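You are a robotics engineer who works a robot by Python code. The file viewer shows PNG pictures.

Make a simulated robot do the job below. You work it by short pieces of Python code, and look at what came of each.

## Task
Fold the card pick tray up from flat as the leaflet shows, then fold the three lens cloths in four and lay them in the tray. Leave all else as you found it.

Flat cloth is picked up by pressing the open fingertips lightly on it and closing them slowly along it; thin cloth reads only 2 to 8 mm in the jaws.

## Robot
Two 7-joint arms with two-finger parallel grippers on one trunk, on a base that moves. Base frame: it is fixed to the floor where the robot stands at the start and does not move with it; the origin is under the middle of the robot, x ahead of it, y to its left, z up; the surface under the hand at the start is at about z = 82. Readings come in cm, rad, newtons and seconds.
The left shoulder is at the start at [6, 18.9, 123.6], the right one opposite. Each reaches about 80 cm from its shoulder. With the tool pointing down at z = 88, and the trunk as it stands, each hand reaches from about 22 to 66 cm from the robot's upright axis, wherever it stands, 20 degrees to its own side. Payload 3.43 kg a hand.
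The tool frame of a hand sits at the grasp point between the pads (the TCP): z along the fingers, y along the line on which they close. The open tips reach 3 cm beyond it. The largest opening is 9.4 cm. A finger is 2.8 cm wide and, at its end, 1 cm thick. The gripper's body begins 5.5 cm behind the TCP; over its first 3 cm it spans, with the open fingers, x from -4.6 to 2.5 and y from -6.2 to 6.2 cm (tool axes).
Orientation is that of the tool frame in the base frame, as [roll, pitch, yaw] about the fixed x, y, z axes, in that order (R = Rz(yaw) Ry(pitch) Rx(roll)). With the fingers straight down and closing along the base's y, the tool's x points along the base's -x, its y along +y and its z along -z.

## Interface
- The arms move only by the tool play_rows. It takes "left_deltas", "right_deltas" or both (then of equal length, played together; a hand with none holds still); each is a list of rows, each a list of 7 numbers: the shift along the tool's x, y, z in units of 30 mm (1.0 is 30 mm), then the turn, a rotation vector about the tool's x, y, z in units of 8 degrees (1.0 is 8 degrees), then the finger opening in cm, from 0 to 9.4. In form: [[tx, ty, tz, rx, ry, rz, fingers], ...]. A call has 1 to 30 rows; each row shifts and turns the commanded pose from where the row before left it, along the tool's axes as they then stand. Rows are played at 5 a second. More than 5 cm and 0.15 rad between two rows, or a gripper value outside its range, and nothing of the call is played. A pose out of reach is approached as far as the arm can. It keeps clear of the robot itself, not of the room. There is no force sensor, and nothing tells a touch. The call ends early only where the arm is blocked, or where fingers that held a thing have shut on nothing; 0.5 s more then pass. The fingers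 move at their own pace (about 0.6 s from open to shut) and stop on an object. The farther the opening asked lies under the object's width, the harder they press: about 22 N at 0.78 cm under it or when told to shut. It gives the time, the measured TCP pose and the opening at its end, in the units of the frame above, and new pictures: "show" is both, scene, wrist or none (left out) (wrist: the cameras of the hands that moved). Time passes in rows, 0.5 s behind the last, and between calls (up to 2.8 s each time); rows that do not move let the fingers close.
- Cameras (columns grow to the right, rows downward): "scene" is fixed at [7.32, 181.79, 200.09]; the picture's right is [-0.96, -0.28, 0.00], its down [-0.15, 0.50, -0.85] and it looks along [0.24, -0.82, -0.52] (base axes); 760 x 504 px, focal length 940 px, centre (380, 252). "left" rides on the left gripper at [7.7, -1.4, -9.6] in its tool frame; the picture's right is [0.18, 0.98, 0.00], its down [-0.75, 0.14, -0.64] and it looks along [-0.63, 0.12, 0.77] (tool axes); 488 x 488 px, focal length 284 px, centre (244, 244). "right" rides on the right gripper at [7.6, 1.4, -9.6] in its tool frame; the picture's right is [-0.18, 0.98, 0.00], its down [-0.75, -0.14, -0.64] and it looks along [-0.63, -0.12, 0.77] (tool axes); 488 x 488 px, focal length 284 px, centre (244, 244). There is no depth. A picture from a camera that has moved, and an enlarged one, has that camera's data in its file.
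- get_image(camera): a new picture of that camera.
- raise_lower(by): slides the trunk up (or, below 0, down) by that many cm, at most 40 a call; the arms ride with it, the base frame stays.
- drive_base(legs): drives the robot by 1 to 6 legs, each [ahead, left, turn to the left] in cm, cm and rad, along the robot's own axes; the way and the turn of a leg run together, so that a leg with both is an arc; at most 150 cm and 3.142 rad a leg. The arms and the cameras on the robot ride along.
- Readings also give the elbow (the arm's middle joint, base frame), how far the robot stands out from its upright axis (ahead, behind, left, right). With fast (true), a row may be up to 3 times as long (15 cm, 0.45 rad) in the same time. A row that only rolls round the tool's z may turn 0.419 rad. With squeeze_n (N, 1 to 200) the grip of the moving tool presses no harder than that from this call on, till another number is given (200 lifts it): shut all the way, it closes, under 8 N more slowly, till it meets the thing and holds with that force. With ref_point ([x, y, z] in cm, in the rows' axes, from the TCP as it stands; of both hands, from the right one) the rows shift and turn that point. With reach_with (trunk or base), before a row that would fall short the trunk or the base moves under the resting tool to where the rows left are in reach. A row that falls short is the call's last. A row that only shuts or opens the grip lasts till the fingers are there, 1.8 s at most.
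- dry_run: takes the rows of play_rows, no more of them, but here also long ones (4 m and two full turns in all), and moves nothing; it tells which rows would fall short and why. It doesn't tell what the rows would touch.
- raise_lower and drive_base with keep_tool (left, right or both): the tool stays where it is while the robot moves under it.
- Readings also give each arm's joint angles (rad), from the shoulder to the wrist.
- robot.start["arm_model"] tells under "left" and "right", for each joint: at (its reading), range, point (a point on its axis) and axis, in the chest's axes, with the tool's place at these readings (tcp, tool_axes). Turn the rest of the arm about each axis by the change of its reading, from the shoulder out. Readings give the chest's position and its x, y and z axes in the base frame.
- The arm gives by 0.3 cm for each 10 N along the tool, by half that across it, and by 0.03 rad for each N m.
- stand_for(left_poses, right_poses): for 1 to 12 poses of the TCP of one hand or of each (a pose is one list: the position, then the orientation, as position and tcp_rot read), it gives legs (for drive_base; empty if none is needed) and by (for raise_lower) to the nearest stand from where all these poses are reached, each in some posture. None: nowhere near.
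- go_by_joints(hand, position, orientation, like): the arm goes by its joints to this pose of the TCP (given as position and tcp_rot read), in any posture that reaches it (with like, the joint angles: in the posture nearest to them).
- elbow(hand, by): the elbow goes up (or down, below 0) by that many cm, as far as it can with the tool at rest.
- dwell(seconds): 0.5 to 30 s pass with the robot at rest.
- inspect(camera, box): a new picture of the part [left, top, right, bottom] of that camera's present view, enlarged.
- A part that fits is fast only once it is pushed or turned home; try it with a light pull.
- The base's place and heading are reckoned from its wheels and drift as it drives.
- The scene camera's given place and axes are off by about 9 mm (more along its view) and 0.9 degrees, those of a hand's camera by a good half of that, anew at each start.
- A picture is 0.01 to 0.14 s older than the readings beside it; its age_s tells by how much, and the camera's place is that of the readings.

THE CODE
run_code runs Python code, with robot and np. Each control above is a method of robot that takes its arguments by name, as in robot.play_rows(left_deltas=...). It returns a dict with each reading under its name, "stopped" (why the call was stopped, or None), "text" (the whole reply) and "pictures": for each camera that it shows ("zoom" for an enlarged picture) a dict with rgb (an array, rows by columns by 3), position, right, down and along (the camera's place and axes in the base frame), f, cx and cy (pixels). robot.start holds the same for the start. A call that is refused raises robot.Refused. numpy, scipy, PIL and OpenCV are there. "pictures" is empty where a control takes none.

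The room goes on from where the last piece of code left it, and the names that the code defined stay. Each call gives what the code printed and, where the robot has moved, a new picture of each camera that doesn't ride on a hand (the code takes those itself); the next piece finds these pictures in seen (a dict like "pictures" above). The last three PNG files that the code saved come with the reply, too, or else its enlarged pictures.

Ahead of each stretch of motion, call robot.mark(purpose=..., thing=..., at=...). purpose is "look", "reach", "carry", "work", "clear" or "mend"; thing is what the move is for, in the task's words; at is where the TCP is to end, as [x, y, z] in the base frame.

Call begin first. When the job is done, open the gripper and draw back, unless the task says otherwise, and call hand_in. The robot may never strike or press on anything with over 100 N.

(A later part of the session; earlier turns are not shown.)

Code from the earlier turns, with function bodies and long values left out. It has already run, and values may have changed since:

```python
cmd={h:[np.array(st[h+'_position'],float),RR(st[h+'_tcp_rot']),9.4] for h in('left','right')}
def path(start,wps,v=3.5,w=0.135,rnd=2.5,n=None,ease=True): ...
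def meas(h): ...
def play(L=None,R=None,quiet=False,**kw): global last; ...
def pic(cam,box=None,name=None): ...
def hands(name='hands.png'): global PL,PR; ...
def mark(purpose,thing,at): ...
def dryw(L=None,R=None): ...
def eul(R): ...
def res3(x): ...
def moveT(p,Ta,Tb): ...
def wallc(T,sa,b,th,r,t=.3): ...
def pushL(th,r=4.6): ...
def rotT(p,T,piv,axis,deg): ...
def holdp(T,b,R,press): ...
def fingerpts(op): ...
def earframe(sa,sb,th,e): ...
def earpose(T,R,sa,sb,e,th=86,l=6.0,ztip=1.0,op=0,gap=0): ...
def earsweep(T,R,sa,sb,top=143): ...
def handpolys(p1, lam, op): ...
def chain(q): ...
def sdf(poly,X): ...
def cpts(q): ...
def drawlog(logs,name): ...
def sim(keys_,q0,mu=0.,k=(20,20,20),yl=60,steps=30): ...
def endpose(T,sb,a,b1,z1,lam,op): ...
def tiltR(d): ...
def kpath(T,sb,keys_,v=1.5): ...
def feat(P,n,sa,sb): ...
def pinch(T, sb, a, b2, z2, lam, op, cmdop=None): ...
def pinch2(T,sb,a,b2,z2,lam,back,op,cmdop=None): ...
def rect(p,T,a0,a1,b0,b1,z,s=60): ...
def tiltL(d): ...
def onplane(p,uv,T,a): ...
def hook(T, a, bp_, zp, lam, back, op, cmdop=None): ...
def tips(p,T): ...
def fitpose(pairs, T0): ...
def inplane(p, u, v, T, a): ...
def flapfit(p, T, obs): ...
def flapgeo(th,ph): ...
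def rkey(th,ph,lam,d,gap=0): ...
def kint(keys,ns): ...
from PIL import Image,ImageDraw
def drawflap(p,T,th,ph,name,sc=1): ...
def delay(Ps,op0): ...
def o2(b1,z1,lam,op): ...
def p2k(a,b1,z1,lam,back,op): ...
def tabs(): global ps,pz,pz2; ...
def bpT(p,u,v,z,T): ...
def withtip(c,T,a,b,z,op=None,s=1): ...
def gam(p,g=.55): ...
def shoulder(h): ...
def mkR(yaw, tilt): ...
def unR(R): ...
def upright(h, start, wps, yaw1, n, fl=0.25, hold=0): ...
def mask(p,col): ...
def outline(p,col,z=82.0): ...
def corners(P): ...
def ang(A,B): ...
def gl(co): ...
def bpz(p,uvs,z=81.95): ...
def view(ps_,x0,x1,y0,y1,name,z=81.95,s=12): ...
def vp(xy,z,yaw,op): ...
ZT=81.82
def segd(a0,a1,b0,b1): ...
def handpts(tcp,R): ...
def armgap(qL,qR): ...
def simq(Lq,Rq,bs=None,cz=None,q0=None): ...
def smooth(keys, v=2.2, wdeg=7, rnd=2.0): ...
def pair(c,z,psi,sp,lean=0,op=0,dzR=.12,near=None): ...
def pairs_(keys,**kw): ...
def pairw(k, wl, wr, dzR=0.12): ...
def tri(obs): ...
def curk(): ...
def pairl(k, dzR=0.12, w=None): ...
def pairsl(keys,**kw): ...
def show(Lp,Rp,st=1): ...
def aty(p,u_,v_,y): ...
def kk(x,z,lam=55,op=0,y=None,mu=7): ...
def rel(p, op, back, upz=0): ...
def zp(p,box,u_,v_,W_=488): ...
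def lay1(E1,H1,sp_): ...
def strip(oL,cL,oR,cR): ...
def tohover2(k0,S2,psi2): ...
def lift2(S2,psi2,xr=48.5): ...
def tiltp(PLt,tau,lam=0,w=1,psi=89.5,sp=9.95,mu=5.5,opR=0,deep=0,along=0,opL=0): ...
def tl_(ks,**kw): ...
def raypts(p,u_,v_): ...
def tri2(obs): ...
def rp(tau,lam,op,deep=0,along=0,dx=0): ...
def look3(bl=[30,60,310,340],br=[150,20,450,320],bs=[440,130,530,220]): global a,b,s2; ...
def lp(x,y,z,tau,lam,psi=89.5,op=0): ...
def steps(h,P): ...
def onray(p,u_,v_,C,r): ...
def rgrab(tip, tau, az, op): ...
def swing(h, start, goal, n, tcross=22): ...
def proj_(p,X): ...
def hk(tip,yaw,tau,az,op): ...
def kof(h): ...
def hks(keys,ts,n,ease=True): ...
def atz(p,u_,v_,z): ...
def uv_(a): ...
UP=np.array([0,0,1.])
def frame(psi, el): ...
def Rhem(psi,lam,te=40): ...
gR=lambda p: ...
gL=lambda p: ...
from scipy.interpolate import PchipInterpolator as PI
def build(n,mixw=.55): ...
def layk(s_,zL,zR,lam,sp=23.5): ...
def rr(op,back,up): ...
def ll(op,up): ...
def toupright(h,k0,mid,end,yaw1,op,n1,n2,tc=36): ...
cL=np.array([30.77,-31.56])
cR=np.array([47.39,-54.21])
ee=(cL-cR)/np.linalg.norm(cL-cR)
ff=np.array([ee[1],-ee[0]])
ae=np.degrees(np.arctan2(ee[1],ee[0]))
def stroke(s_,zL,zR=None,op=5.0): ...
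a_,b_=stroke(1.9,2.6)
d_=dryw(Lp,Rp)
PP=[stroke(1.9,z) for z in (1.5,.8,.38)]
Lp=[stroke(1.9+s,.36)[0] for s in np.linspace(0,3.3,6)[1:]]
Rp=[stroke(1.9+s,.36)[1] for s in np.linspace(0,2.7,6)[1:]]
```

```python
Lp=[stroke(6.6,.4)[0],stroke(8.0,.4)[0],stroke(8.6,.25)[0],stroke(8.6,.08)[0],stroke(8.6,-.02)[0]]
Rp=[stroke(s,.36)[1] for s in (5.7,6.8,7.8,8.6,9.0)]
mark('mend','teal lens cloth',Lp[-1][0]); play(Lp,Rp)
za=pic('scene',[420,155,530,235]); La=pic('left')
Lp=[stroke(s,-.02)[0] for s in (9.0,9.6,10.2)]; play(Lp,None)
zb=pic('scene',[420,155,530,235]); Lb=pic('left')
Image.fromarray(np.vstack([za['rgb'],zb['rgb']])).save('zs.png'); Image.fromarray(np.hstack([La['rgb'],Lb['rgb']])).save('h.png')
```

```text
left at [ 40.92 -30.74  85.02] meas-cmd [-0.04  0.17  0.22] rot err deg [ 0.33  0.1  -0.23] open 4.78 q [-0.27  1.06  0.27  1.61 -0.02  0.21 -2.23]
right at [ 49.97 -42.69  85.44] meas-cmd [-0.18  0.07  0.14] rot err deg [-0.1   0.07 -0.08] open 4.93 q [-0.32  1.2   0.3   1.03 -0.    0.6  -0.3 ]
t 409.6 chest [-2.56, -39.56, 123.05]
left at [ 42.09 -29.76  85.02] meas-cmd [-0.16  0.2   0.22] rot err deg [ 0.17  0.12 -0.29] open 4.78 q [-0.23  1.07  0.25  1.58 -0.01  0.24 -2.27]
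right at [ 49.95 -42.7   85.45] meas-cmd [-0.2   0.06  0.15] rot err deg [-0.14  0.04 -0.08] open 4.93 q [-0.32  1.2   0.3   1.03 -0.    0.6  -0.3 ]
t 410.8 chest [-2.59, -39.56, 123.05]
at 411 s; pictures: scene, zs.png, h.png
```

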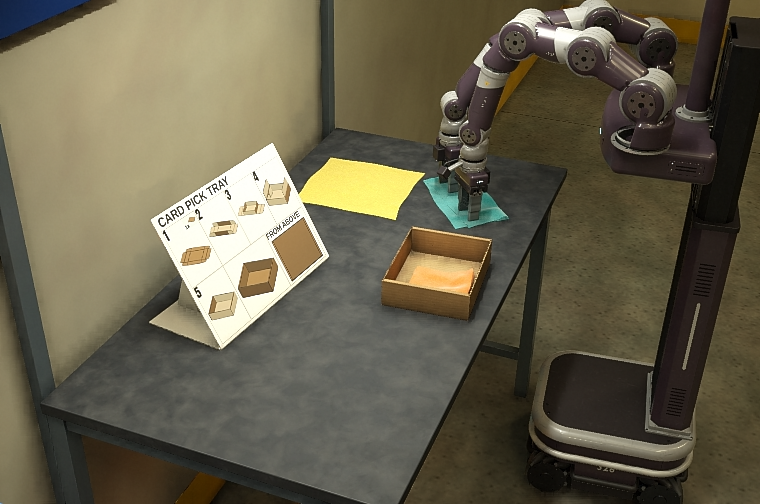

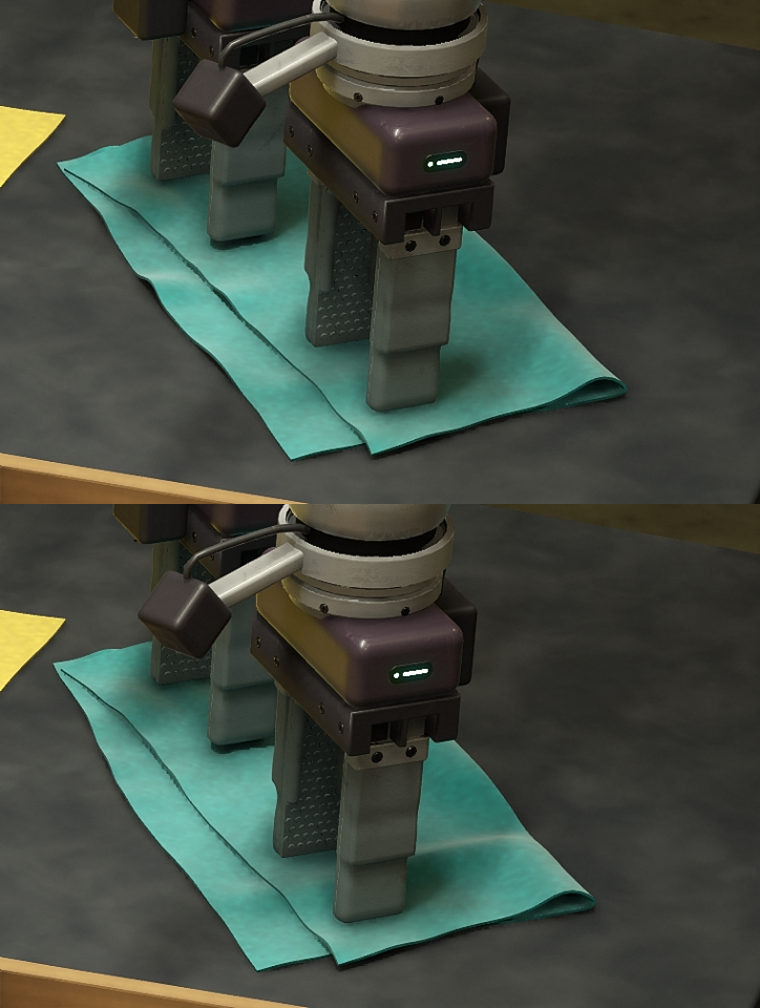

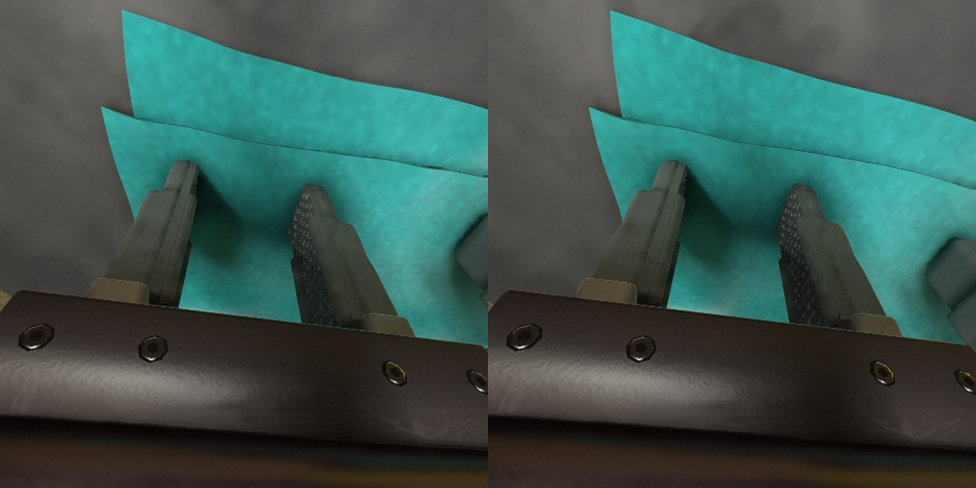

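```python
PL=Lb
def ef(p): p=np.array(p)[:2]-cL; return np.round([p@ee,p@ff],2).tolist()
for nm,uv,z in (('top corner',(102,107),82.3),('top edge',(190,128),82.2),('top edge',(315,152),82.2),('top edge',(480,187),82.2),('top end edge',(134,215),82.2),('low corner',(123,10),82.0),('low end edge',(133,115),82.0),('low edge',(300,70),82.0),('low edge',(480,118),82.0),('outer tip',(197,161),82.12),('inner tip',(306,185),82.12)):
    print(nm,ef(bpz(PL,[uv],z)[0]))
print('tcp',ef(cmd['left'][0]),np.round(cmd['left'][0],2), 'meas',ef(meas('left')[0]) if callable(meas) else '')
zl=pic('left',[70,70,230,230],'zl.png'); zs4=pic('scene',[450,205,490,232],'zs.png')
```

```text
top corner [1.07, 13.37]
top edge [-2.27, 13.2]
top edge [-7.53, 13.22]
top edge [-15.49, 13.11]
top end edge [0.18, 8.44]
low corner [0.15, 16.46]
low end edge [0.02, 13.2]
low edge [-6.01, 15.94]
low edge [-13.52, 15.72]
outer tip [-2.66, 11.83]
inner tip [-7.69, 11.63]
tcp [-5.5, 10.2] [ 42.25 -29.96  84.8 ] meas [-5.25, 10.19]
at 411 s; pictures: zl.png, zs.png
```

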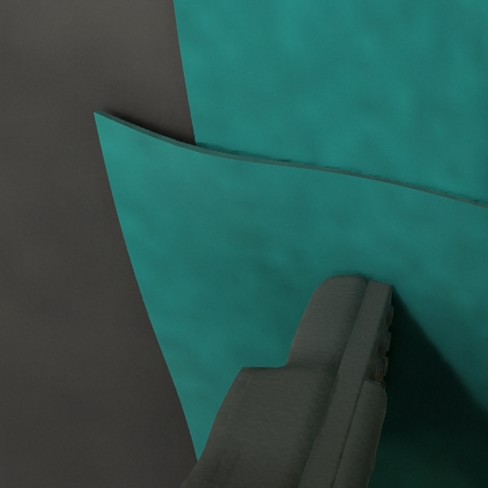

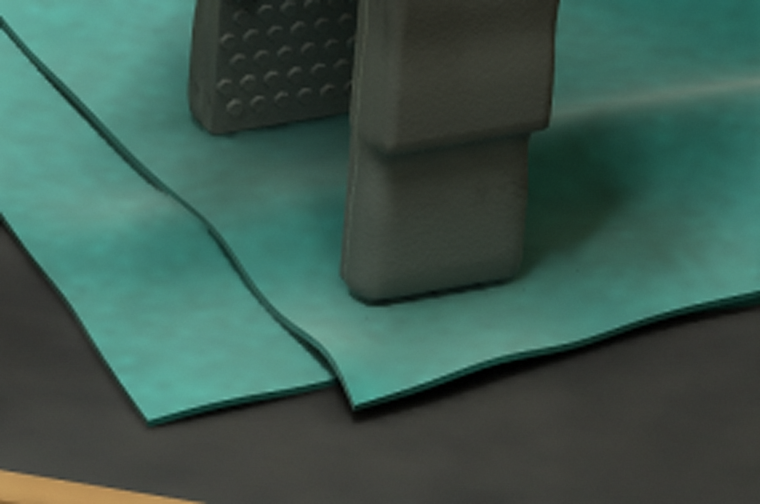

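```python
def cp(e_in,f_,g,al,dz=0):
    # e_in: inner face of the inner finger; g: gap; al: tilt that lowers the outer finger
    R=mkR(ae-270,-al*ee); c=cL+(e_in+g/2-.33)*ee+f_*ff; tip=np.r_[c,84.80-3+dz-(g/2+.3)*np.radians(al)]
    return [tip-3*R[:,2],R,g+.2]
R_=cp(0,0,4,2.5)[1]; yv=R_[:,1]*np.sign(R_[:2,1]@ee); print('outer side drops',np.round(yv[2],3))
Lp=[cp(-7.7,10.2,4.8,0,.6),cp(-6.8,10.6,4.8,.5,1.1),cp(-4.8,11.5,4.5,1.5,1.2),cp(-3.1,12.2,4.3,2.5,1.0),cp(-2.6,12.35,4.3,2.5,.5),cp(-2.6,12.35,4.3,2.5,.15),cp(-2.6,12.35,4.3,2.5,0)]
Lp+=[cp(-2.6,12.35,g,al) for g,al in ((3.8,2.5),(3.3,2.5),(2.8,1.8),(2.3,1.0))]
print(dryw(Lp,None))
```

```text
outer side drops -0.044
every row is in reach
at 411 s; pictures: scene
```

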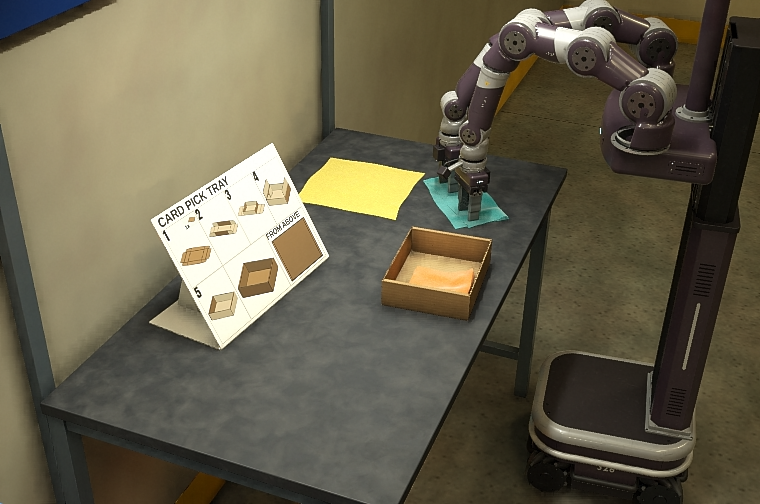

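```python
mark('mend','teal lens cloth',Lp[-1][0]); play(Lp[:7],None)
za=pic('left',[120,70,360,310]); 
print(ef(bpz(pic('left'),[(205,161)],82.0)[0]))
Image.fromarray(za['rgb']).save('zl.png'); zs4=pic('scene',[450,205,490,232],'zs.png')
```

```text
left at [ 41.05 -24.52  84.92] meas-cmd [-0.06  0.26  0.23] rot err deg [ 0.03  0.16 -0.29] open 4.46 q [-0.09  1.01  0.34  1.64  0.24  0.13 -2.67]
right at [ 49.96 -42.67  85.45] meas-cmd [-0.19  0.09  0.15] rot err deg [-0.14  0.04 -0.08] open 4.93 q [-0.32  1.2   0.3   1.03 -0.    0.6  -0.3 ]
t 412.5 chest [-2.55, -39.53, 123.06]
[1.7, 14.15]
at 412 s; pictures: scene, zl.png, zs.png
```

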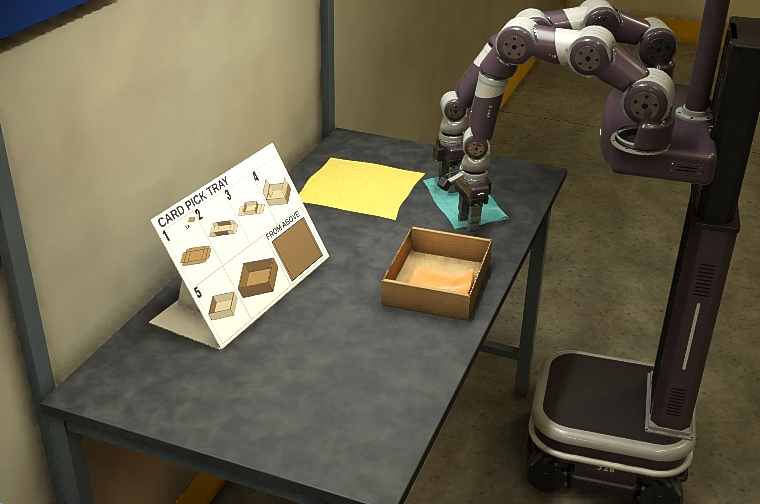

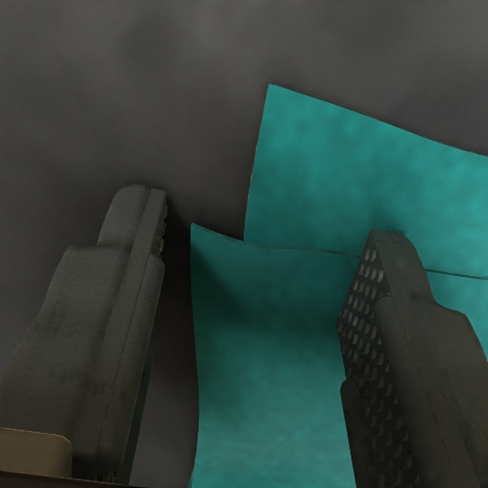

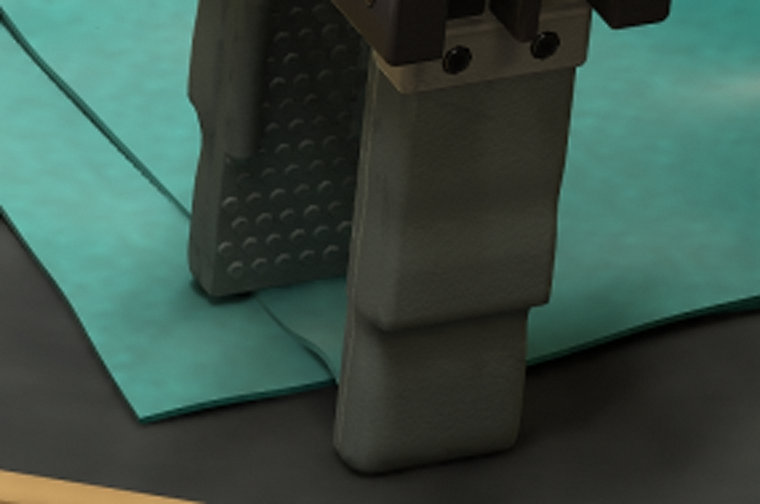

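```python
play(Lp[7:],None)
za=pic('left',[150,100,330,280],'zl.png'); zs4=pic('scene',[450,205,490,232],'zs.png')
```

```text
left at [ 41.67 -25.28  84.95] meas-cmd [-0.08  0.37  0.18] rot err deg [-0.14  0.18  0.23] open 2.46 q [-0.12  1.05  0.28  1.63  0.08  0.18 -2.47]
right at [ 49.95 -42.67  85.45] meas-cmd [-0.2   0.09  0.15] rot err deg [-0.14  0.04 -0.08] open 4.93 q [-0.32  1.2   0.3   1.03 -0.    0.6  -0.3 ]
t 413.7 chest [-2.58, -39.53, 123.05]
at 414 s; pictures: scene, zl.png, zs.png
```

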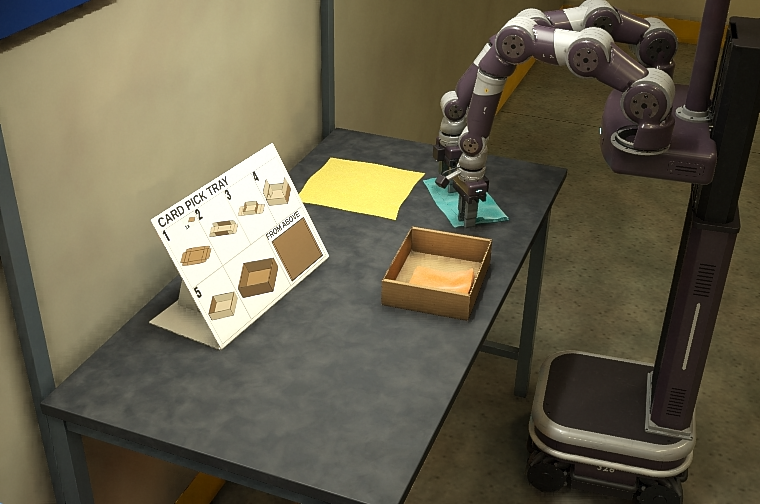

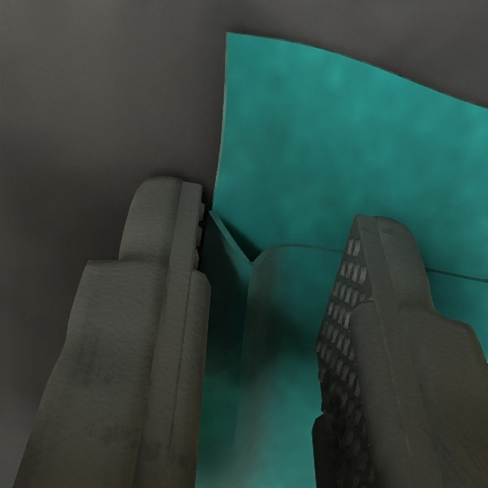

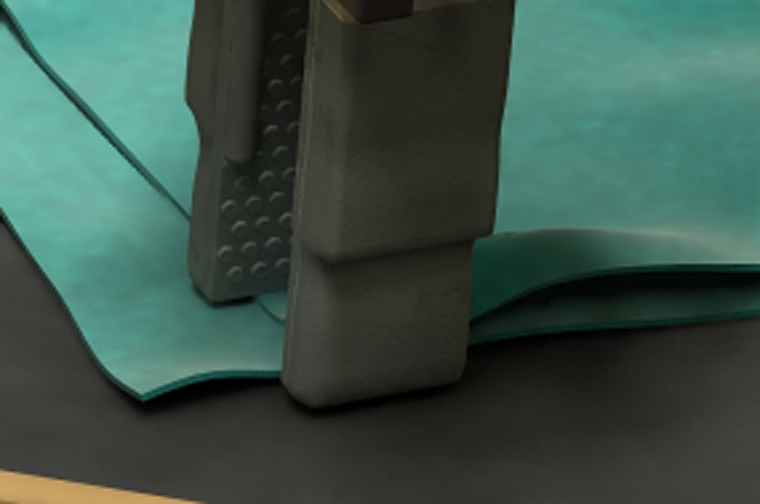

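```python
Lp=[cp(-2.6,12.35,2.3,-2.5,.02),cp(-2.6,12.35,1.7,-3.5,.03),cp(-2.5,12.35,1.15,-3.5,.06)]
p_=cp(-2.3,12.35,.5,-3.5,.12); Lp+=[[p_[0],p_[1],0],[p_[0],p_[1],0]]
mark('mend','teal lens cloth',Lp[-1][0]); play(Lp,None)
za=pic('left',[150,100,330,280]); zs3=pic('scene',[445,198,495,232])
Lp=[[p_[0]+[0,0,z],p_[1],0] for z in (.5,1.4,2.5)]; play(Lp,None)
zb=pic('left',[150,100,330,280]); zs4=pic('scene',[445,198,495,232])
Image.fromarray(np.hstack([za['rgb'],zb['rgb']])).save('h.png'); Image.fromarray(np.vstack([zs3['rgb'],zs4['rgb']])).save('zs.png')
```

```text
left at [ 42.24 -26.09  85.12] meas-cmd [-0.    0.23  0.17] rot err deg [0.09 0.21 0.06] open 0.26 q [-0.17  1.08  0.24  1.57 -0.15  0.3  -2.2 ]
right at [ 49.98 -42.68  85.44] meas-cmd [-0.17  0.08  0.14] rot err deg [-0.14  0.04 -0.08] open 4.93 q [-0.32  1.2   0.3   1.03 -0.    0.6  -0.3 ]
t 414.8 chest [-2.53, -39.53, 123.05]
left at [ 42.13 -26.12  87.59] meas-cmd [-0.11  0.2   0.14] rot err deg [0.09 0.21 0.06] open 0.26 q [-0.17  1.01  0.24  1.62 -0.14  0.32 -2.21]
right at [ 49.96 -42.68  85.45] meas-cmd [-0.19  0.08  0.15] rot err deg [-0.14  0.04 -0.08] open 4.93 q [-0.32  1.2   0.3   1.03 -0.    0.6  -0.3 ]
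t 415.8 chest [-2.55, -39.53, 123.05]
at 416 s; pictures: scene, h.png, zs.png
```

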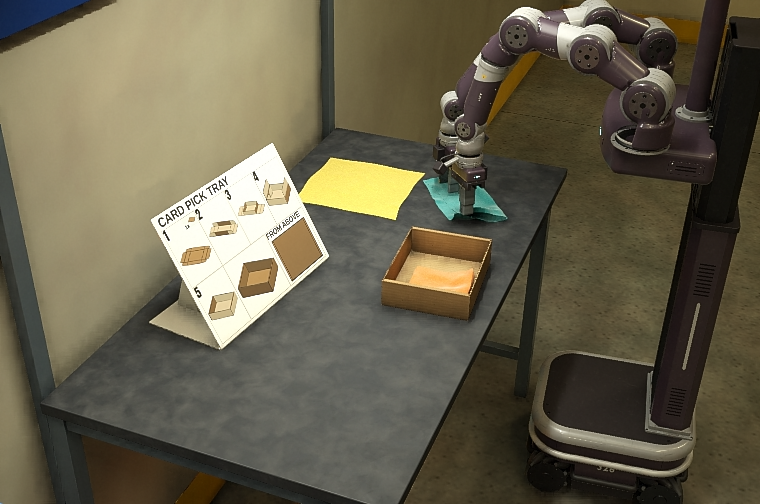

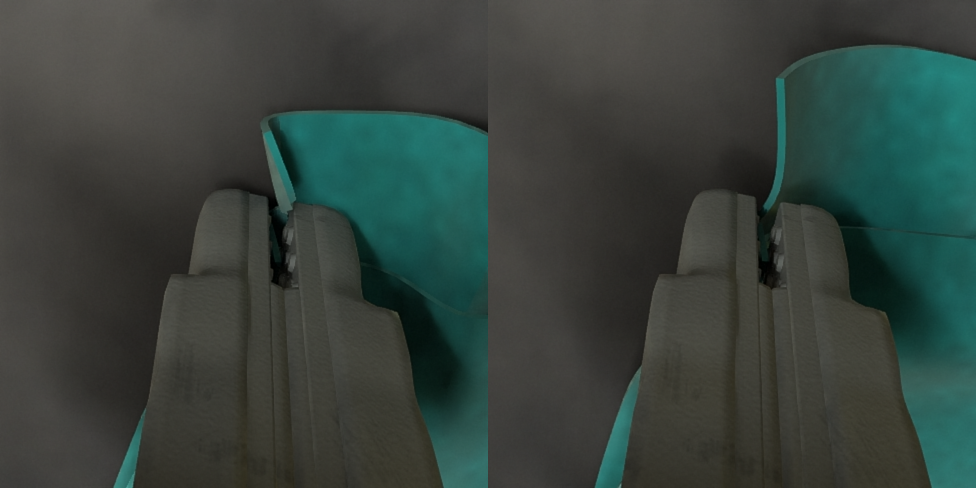

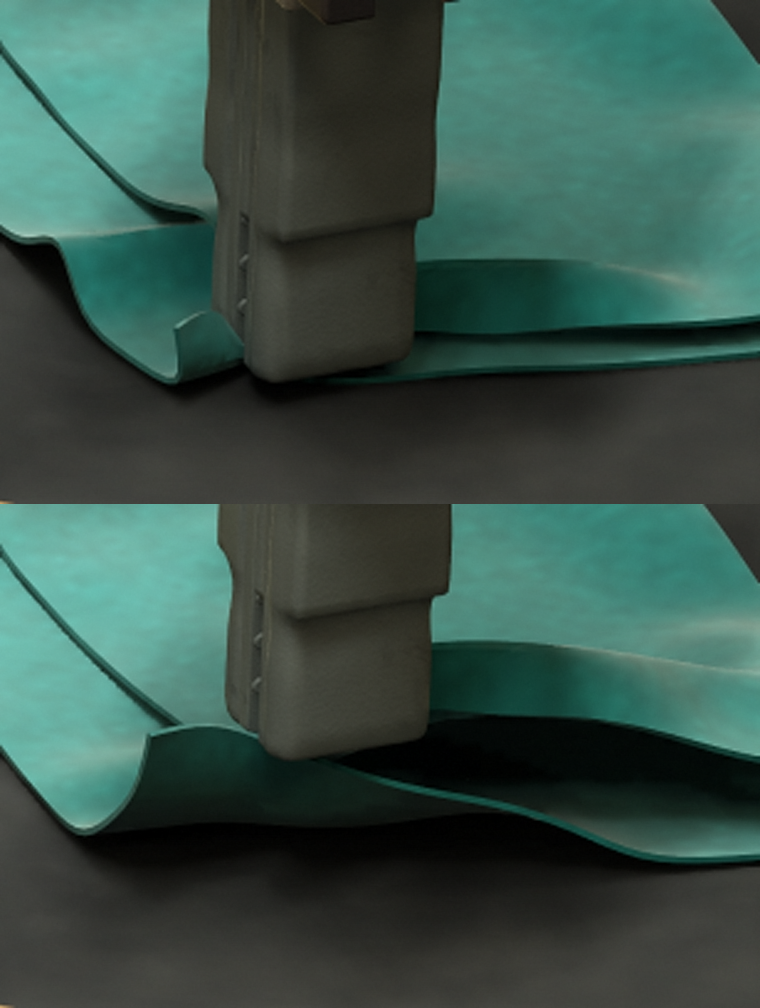

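```python
hands('h.png'); zs4=pic('scene',[415,160,520,232],'zs.png')
Rr=cmd['right'][1]; tip=meas('right')[0]+3*Rr[:,2]
for sy in (-1,1): print(proj_(zs4,tip+sy*2.47*Rr[:,1]-1.4*Rr[:,0]),ef(tip+sy*2.47*Rr[:,1]-1.4*Rr[:,0]))
```

```text
[219. 164.] [-22.79, 10.29]
[270. 219.] [-17.85, 10.29]
at 416 s; pictures: h.png, zs.png
```

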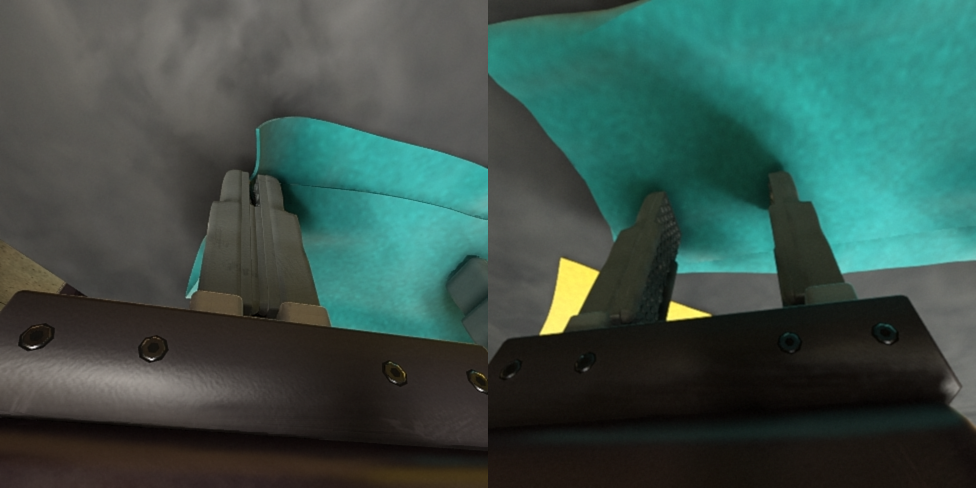

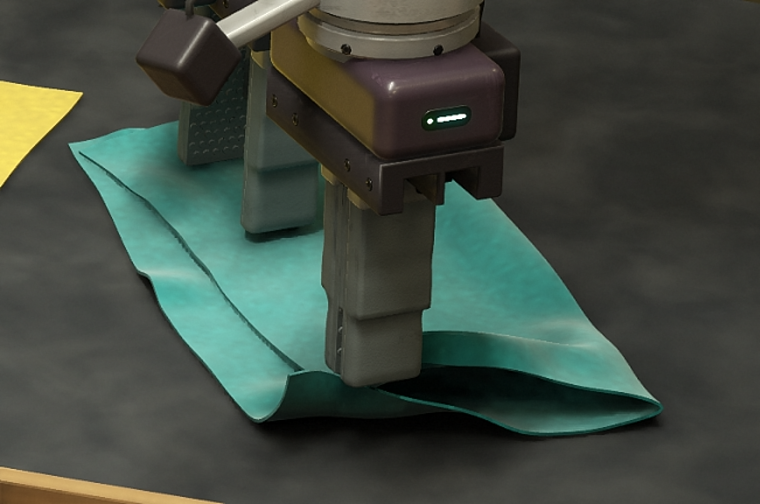

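```python
for uv in ((400,141),(440,152),(485,165)): print('L low',ef(bpz(PL,[uv],82.0)[0]))
for uv in ((400,197),(440,206),(485,218)): print('L top',ef(bpz(PL,[uv],82.2)[0]))
for uv in ((480,270),(400,272),(360,272),(280,273),(195,274)): print('R low',ef(bpz(PR,[uv],82.1)[0]))
for uv in ((480,227),(400,235),(275,252),(195,262)): print('R top',ef(bpz(PR,[uv],82.3)[0]))
print('R tips',ef(bpz(PR,[(282,173)],82.4)[0]),ef(bpz(PR,[(177,192)],82.4)[0]),ef(cmd['right'][0]))
zr5=pic('right',[100,200,488,330],'zr.png')
```

```text
L low [-8.95, 15.96]
L low [-11.12, 15.89]
L low [-13.67, 15.78]
L top [-10.46, 13.22]
L top [-12.85, 13.2]
L top [-15.69, 13.08]
R low [-5.98, 16.61]
R low [-10.96, 15.87]
R low [-13.48, 15.4]
R low [-18.53, 14.55]
R low [-23.92, 13.64]
R top [-7.32, 12.76]
R top [-11.56, 12.54]
R top [-18.64, 12.53]
R top [-23.53, 12.44]
R tips [-17.74, 7.52] [-22.98, 7.58] [-20.5, 9.0]
at 416 s; pictures: zr.png
```

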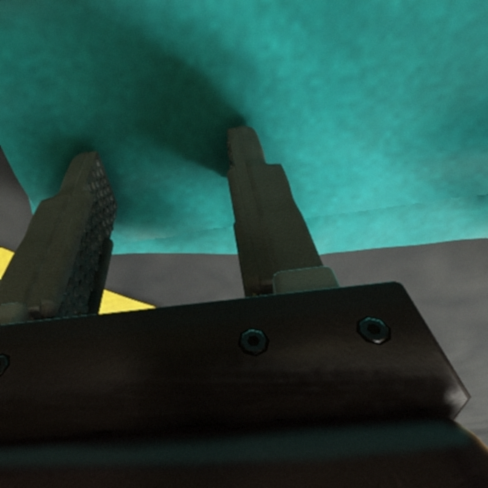

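```python
def rp_(e_,f_,z): return vp(cL+e_*ee+f_*ff,z,ae-90,5.0)
Rp=[rp_(-20.3,9.5,85.9),rp_(-19.3,11.5,86.4),rp_(-17.8,14,86.4),rp_(-16.8,15.5,86.0),rp_(-16.6,15.8,85.3),rp_(-16.6,15.8,84.9),rp_(-16.6,15.8,84.65)]
p0=cmd['left']; E3=np.r_[ee,0]; F3=np.r_[ff,0]
Lp=[list(p0)]*7+[[p0[0]+E3*de+UP*dz,p0[1],0] for de,dz in ((.2,.8),(.6,1.9),(1.0,3.0),(1.3,3.8))]; Rp+=[Rp[-1]]*4
show(Lp,Rp,4); d_=dryw(Lp,Rp); print(d_)
if 'every row' in d_:
    mark('mend','teal lens cloth',Lp[-1][0]); play(Lp,Rp); hands('h.png'); zs4=pic('scene',[415,160,520,232],'zs.png')
```

```text
min gaps 5.1 3.9 5.1 ikerr 0.0
L [[-0.12, 0.35], [-0.11, 0.4], [-0.11, 0.42]]
R [[0.0, 0.67], [0.0, 0.94], [0.0, 0.94]]
every row is in reach
left at [ 41.41 -25.07  91.44] meas-cmd [-0.06  0.2   0.19] rot err deg [0.09 0.21 0.06] open 0.26 q [-0.14  0.88  0.24  1.72 -0.13  0.34 -2.24]
right at [ 53.2  -35.48  84.89] meas-cmd [-0.13  0.12  0.24] rot err deg [-0.16  0.16 -0.08] open 4.94 q [-0.43  1.52  0.07  0.65 -0.    0.89 -0.2 ]
t 419.0 chest [-2.56, -39.49, 123.05]
at 419 s; pictures: scene, h.png, zs.png
```

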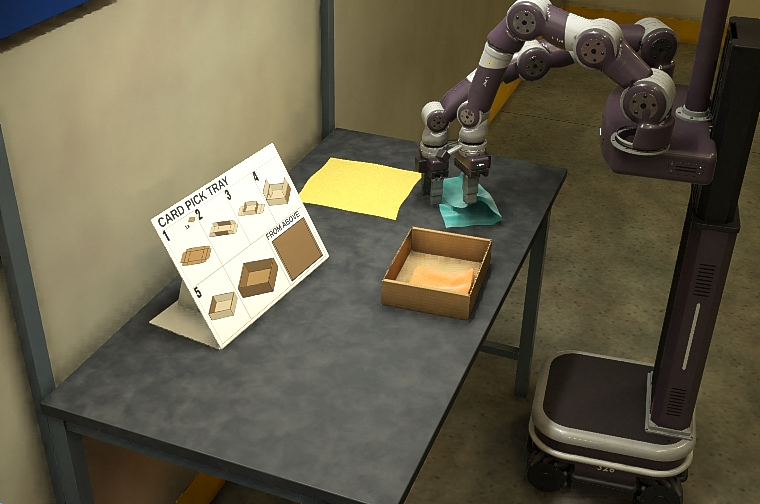

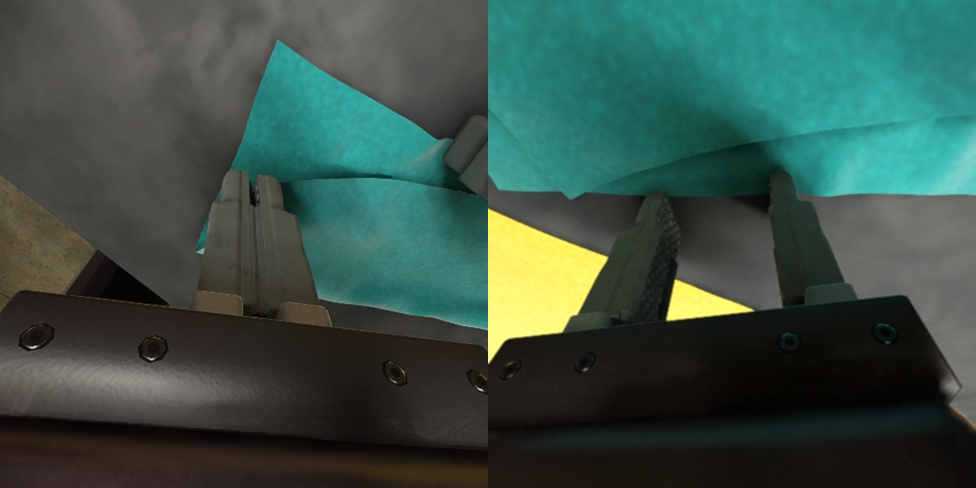

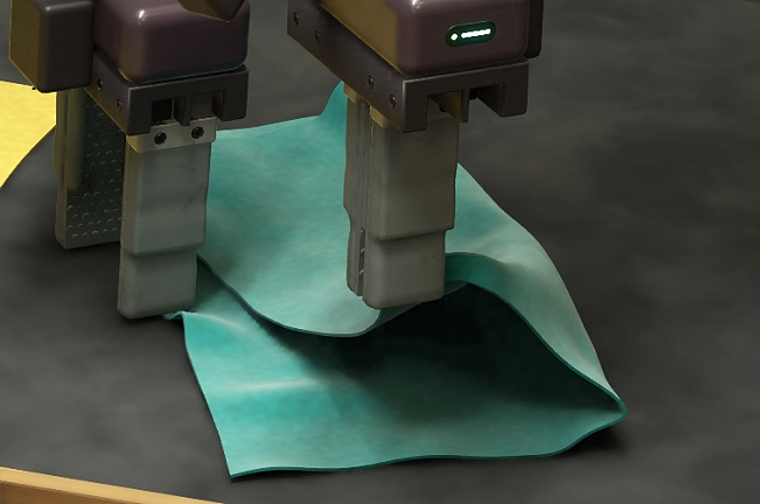

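```python
for uv in ((277,40),(340,80),(400,112),(440,138),(255,100),(231,168)): print('L low',ef(bpz(PL,[uv],82.0)[0]))
print('scene',ef(bpz(zs4,[(232,476)],82.0)[0]),ef(bpz(zs4,[(186,340)],82.0)[0]),ef(bpz(zs4,[(520,455)],82.0)[0]),ef(bpz(zs4,[(626,412)],83.0)[0]))
zr5=pic('right',[0,60,240,300],'zr.png')
```

```text
L low [-0.8, 18.45]
L low [-4.72, 17.4]
L low [-8.78, 16.57]
L low [-11.89, 15.71]
L low [-0.3, 15.4]
L low [0.38, 10.87]
scene [-0.77, 19.31] [-10.69, 16.86] [1.14, 8.75] [1.06, 4.53]
at 419 s; pictures: zr.png
```

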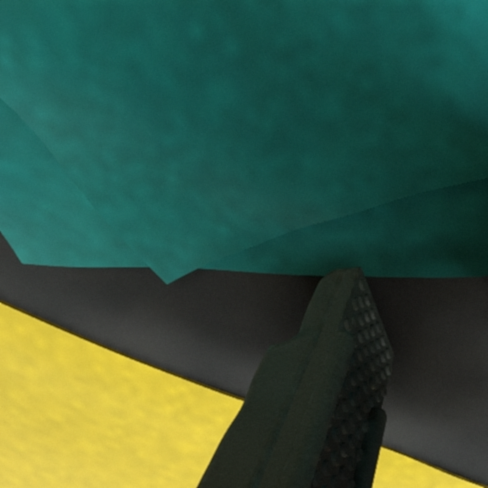

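```python
def zf(u,v): return (u*240/488,60+v*240/488)
print('low R corner',ef(bpz(PR,[zf(22,262)],82.0)[0]),'top R corner',ef(bpz(PR,[zf(168,285)],82.3)[0]),ef(bpz(PR,[zf(168,285)],83)[0]))
print('top end edge',[ef(bpz(PR,[zf(*uv)],82.3)[0]) for uv in ((90,205),(40,140),(2,100))])
print('low edge',[ef(bpz(PR,[uv],82.0)[0]) for uv in ((110,192),(200,195),(260,195),(330,195),(400,195),(480,196))])
print('top edge',[ef(bpz(PR,[uv],82.3)[0]) for uv in ((125,180),(200,155),(280,141),(330,131))])
zs4=pic('scene',[420,160,500,215],'zs.png'); ps=pic('scene',[400,140,540,240],'s.png')
view([PR,ps],28,64,-56,-18,'v.png',z=82.2,s=12)
```

```text
low R corner [-26.93, 12.72] top R corner [-23.6, 13.8] [-23.08, 13.47]
top end edge [[-24.19, 11.64], [-24.33, 10.21], [-24.54, 9.4]]
low edge [[-22.26, 13.76], [-17.96, 14.74], [-15.03, 15.28], [-11.62, 15.92], [-8.21, 16.55], [-4.29, 17.34]]
top edge [[-21.08, 13.17], [-17.31, 12.65], [-13.8, 12.68], [-11.72, 12.65]]
at 419 s; pictures: zs.png, s.png, v.png
```

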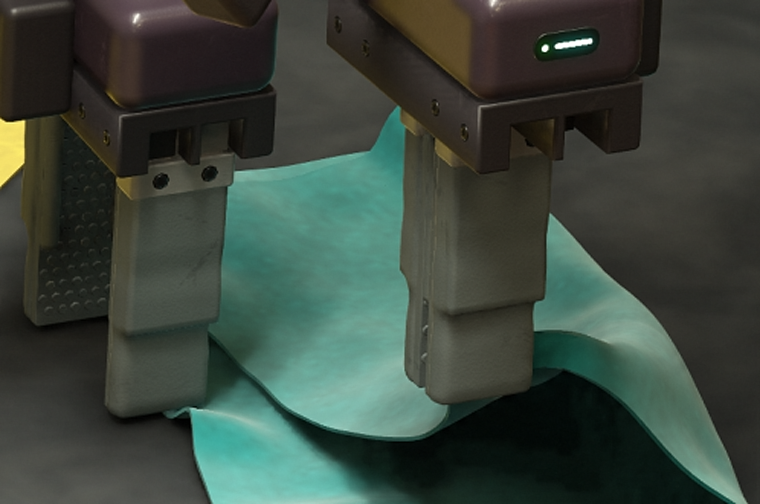

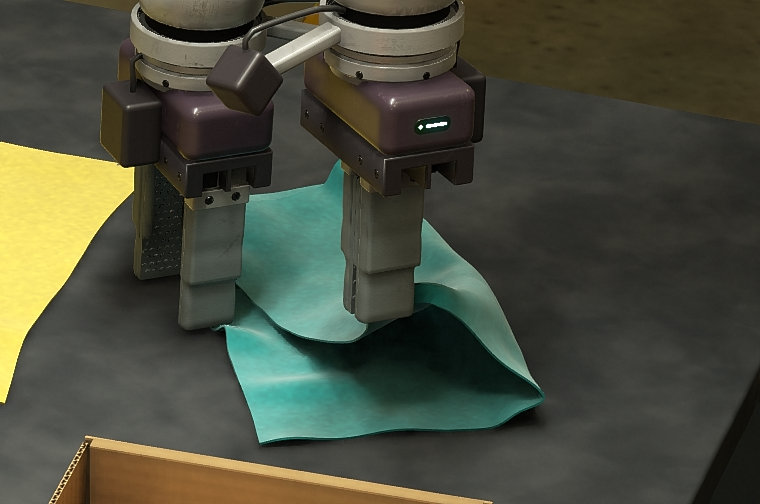

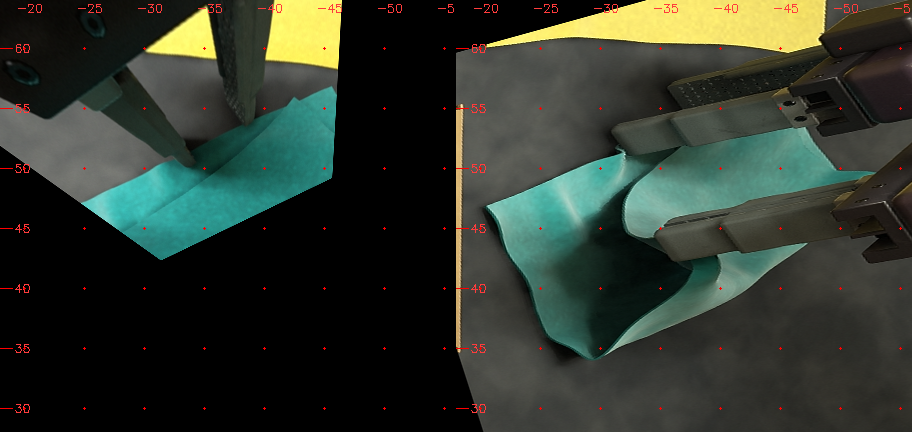

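```python
def lp_(e_,f_,z,dy,op=0,al=0):
    R=mkR(ae-270+dy,-al*ee); return [np.r_[cL+e_*ee+f_*ff,81.8+z]-3*R[:,2],R,op]
tp=cmd['left'][0]+3*cmd['left'][1][:,2]; k0=(*ef(tp),tp[2]-81.8,0,0,-3.5); print(k0)
K=np.array([k0,k0,(-2.2,15.6,5.4,-6,0,-2),(-3.6,17.8,3.0,-11,0,0),(-4.2,17.5,.9,-12.4,0,0)]); f_=PI([0,.15,.48,.75,1],K,axis=0)
n=11; Lp=[lp_(*f_(s)) for s in np.arange(1,n+1)/n]
Rp=[rp_(-16.6,15.8,85.5),rp_(-17.2,15.8,87),rp_(-18.8,15,88.3),rp_(-20.5,13.8,89),rp_(-21.7,13,89.2),rp_(-22,12.8,89.2)]; Rp+=[Rp[-1]]*(n-len(Rp))
show(Lp,Rp,3); d_=dryw(Lp,Rp); print(d_)
if 'every row' in d_:
    mark('mend','teal lens cloth',Lp[-1][0]); play(Lp,Rp); hands('h.png'); zs4=pic('scene',[405,155,520,235],'zs.png')
```

```text
(-1.08, 12.35, np.float64(6.453597588100891), 0, 0, -3.5)
min gaps 6.3 5.4 6.4 ikerr 0.0
L [[-0.12, 0.37], [-0.08, 0.44], [-0.02, 0.49], [0.0, 0.5]]
R [[0.0, 0.94], [0.0, 0.94], [0.0, 0.94], [0.0, 0.94]]
every row is in reach
left at [ 47.32 -24.45  85.87] meas-cmd [-0.04  0.14  0.17] rot err deg [0.14 0.19 0.14] open 0.26 q [-0.09  1.14  0.18  1.43 -0.01  0.39 -2.63]
right at [ 53.94 -41.61  89.36] meas-cmd [-0.16  0.11  0.16] rot err deg [-0.14  0.04 -0.08] open 4.93 q [-0.32  1.26  0.19  0.89 -0.    0.8  -0.31]
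t 421.6 chest [-2.49, -39.52, 123.05]
at 422 s; pictures: scene, h.png, zs.png
```

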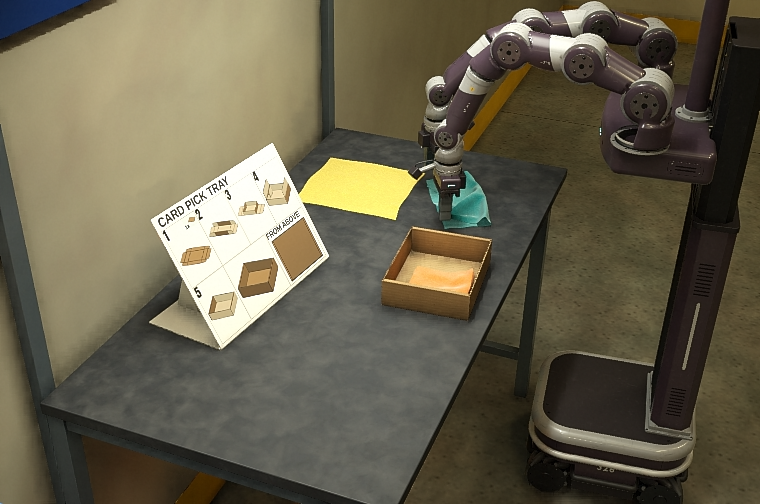

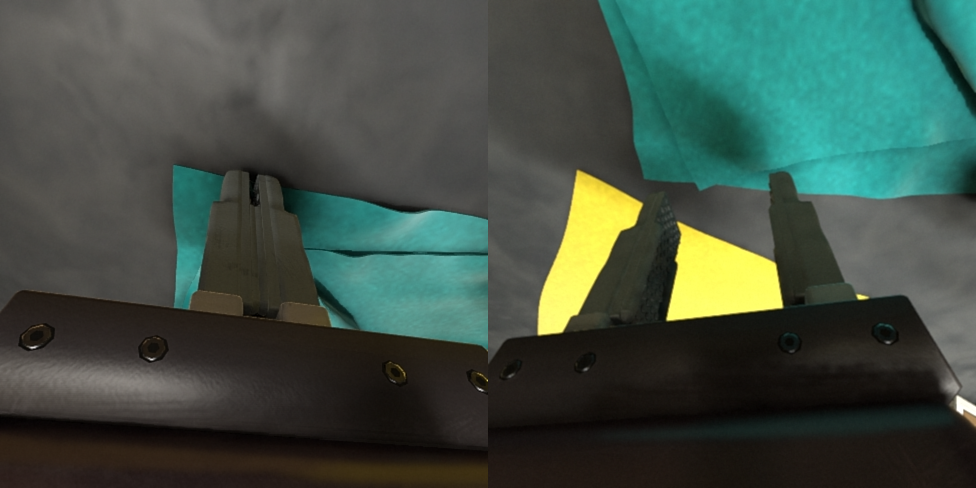

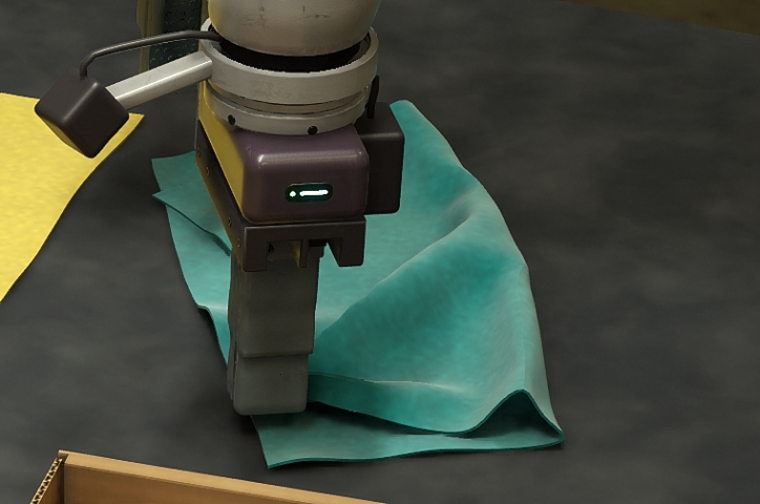

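```python
zr5=pic('right',[110,60,310,260],'zr.png'); zs4=pic('scene',[420,172,456,200],'zs.png')
for n_,g_ in (('zr.png',.7),('zs.png',.8)):
    im=np.array(Image.open(n_)).astype(float); Image.fromarray((255*(im/255)**g_).astype(np.uint8)).save(n_)
print('low R corner',ef(bpz(PR,[(156,180)],82.05)[0]),'top R corner',ef(bpz(PR,[(212,191)],82.3)[0]))
print('top end edge',[ef(bpz(PR,[uv],82.25)[0]) for uv in ((186,140),(160,80),(135,20))])
print('low end edge',[ef(bpz(PR,[uv],82.05)[0]) for uv in ((147,140),(140,90),(112,5))])
print('low edge',[ef(bpz(PR,[uv],82.05)[0]) for uv in ((200,183),(260,188),(340,195),(400,198),(480,195))])
print('top edge',[ef(bpz(PR,[uv],82.25)[0]) for uv in ((250,178),(310,158),(400,141),(480,140))])
print('L corner',ef(bpz(PL,[(173,165)],82.0)[0]))
```

```text
low R corner [-27.06, 12.47] top R corner [-23.64, 13.78]
top end edge [[-24.3, 10.29], [-24.65, 7.11], [-24.89, 4.61]]
low end edge [[-26.61, 9.94], [-25.92, 7.38], [-25.75, 3.92]]
low edge [[-24.32, 13.2], [-20.53, 14.27], [-15.32, 15.77], [-11.32, 16.75], [-6.07, 17.49]]
top edge [[-21.04, 13.34], [-17.24, 12.71], [-12.05, 12.62], [-7.48, 13.41]]
L corner [-0.46, 19.06]
at 422 s; pictures: zr.png, zs.png
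```

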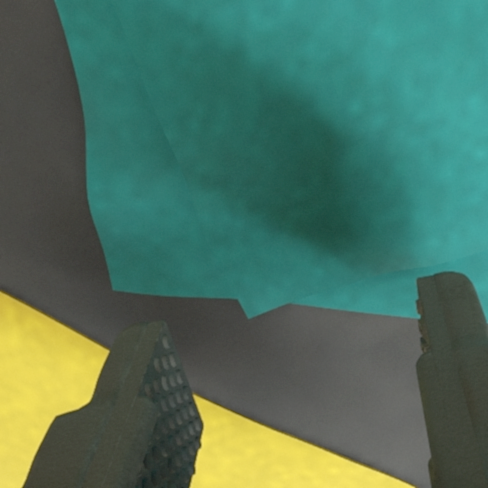

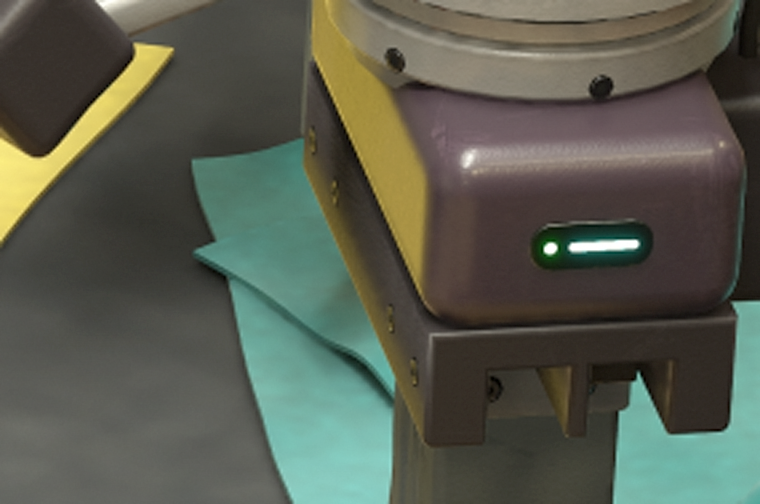

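```python
w2=np.cos(np.radians(-10))*ee+np.sin(np.radians(-10))*ff; Pin=cL+(-20.46-.14)*ee+12.0*ff
def cr(g,al,dz=0,sh=0):
    R=mkR(ae-80,al*w2); tip=np.r_[Pin-(g/2+sh)*w2,84.93-3+dz-(g/2+.3)*np.radians(al)]
    return [tip-3*R[:,2],R,g]
R_=cr(4,1.5)[1]; yv=R_[:,1]*np.sign(-R_[:2,1]@w2); print('outer side drops',np.round(yv[2],3))
Rp=path(cmd['right'],[cr(4.1,1.5,1.2)],v=1.8)+[cr(4.1,1.5,z) for z in (.55,.2,0)]
show([cmd['left']]*len(Rp),Rp,3); d_=dryw(None,Rp); print(d_)
if 'every row' in d_:
    mark('mend','teal lens cloth',Rp[-1][0]); play(None,Rp)
    za=pic('right',[130,100,330,300]); 
    play(None,[cr(g,1.5) for g in (3.6,3.1,2.6)])
    zb=pic('right',[130,100,330,300]); zs4=pic('scene',[415,168,460,202],'zs.png')
    Image.fromarray((255*(np.hstack([za['rgb'],zb['rgb']])/255.)**.7).astype(np.uint8)).save('h.png')
```

```text
outer side drops -0.026
min gaps 11.7 8.7 10.1 ikerr 0.0
L [[0.0, 0.43], [0.0, 0.48]]
R [[0.01, 0.86], [0.03, 0.94]]
every row is in reach
left at [ 47.3  -24.45  85.9 ] meas-cmd [-0.06  0.14  0.2 ] rot err deg [0.14 0.19 0.14] open 0.26 q [-0.09  1.14  0.18  1.43 -0.01  0.39 -2.63]
right at [ 54.05 -42.4   85.02] meas-cmd [-0.12  0.14  0.15] rot err deg [-0.15  0.09 -0.06] open 4.03 q [-0.29  1.41  0.15  0.77  0.03  0.81 -0.53]
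t 423.1 chest [-2.51, -39.52, 123.05]
left at [ 47.31 -24.44  85.9 ] meas-cmd [-0.05  0.15  0.2 ] rot err deg [0.14 0.19 0.14] open 0.26 q [-0.09  1.14  0.18  1.43 -0.01  0.39 -2.63]
right at [ 53.49 -41.87  85.04] meas-cmd [-0.14  0.15  0.15] rot err deg [-0.15  0.26 -0.06] open 2.54 q [-0.31  1.4   0.17  0.8   0.03  0.79 -0.52]
t 424.0 chest [-2.51, -39.52, 123.05]
at 424 s; pictures: scene, zs.png, h.png
```

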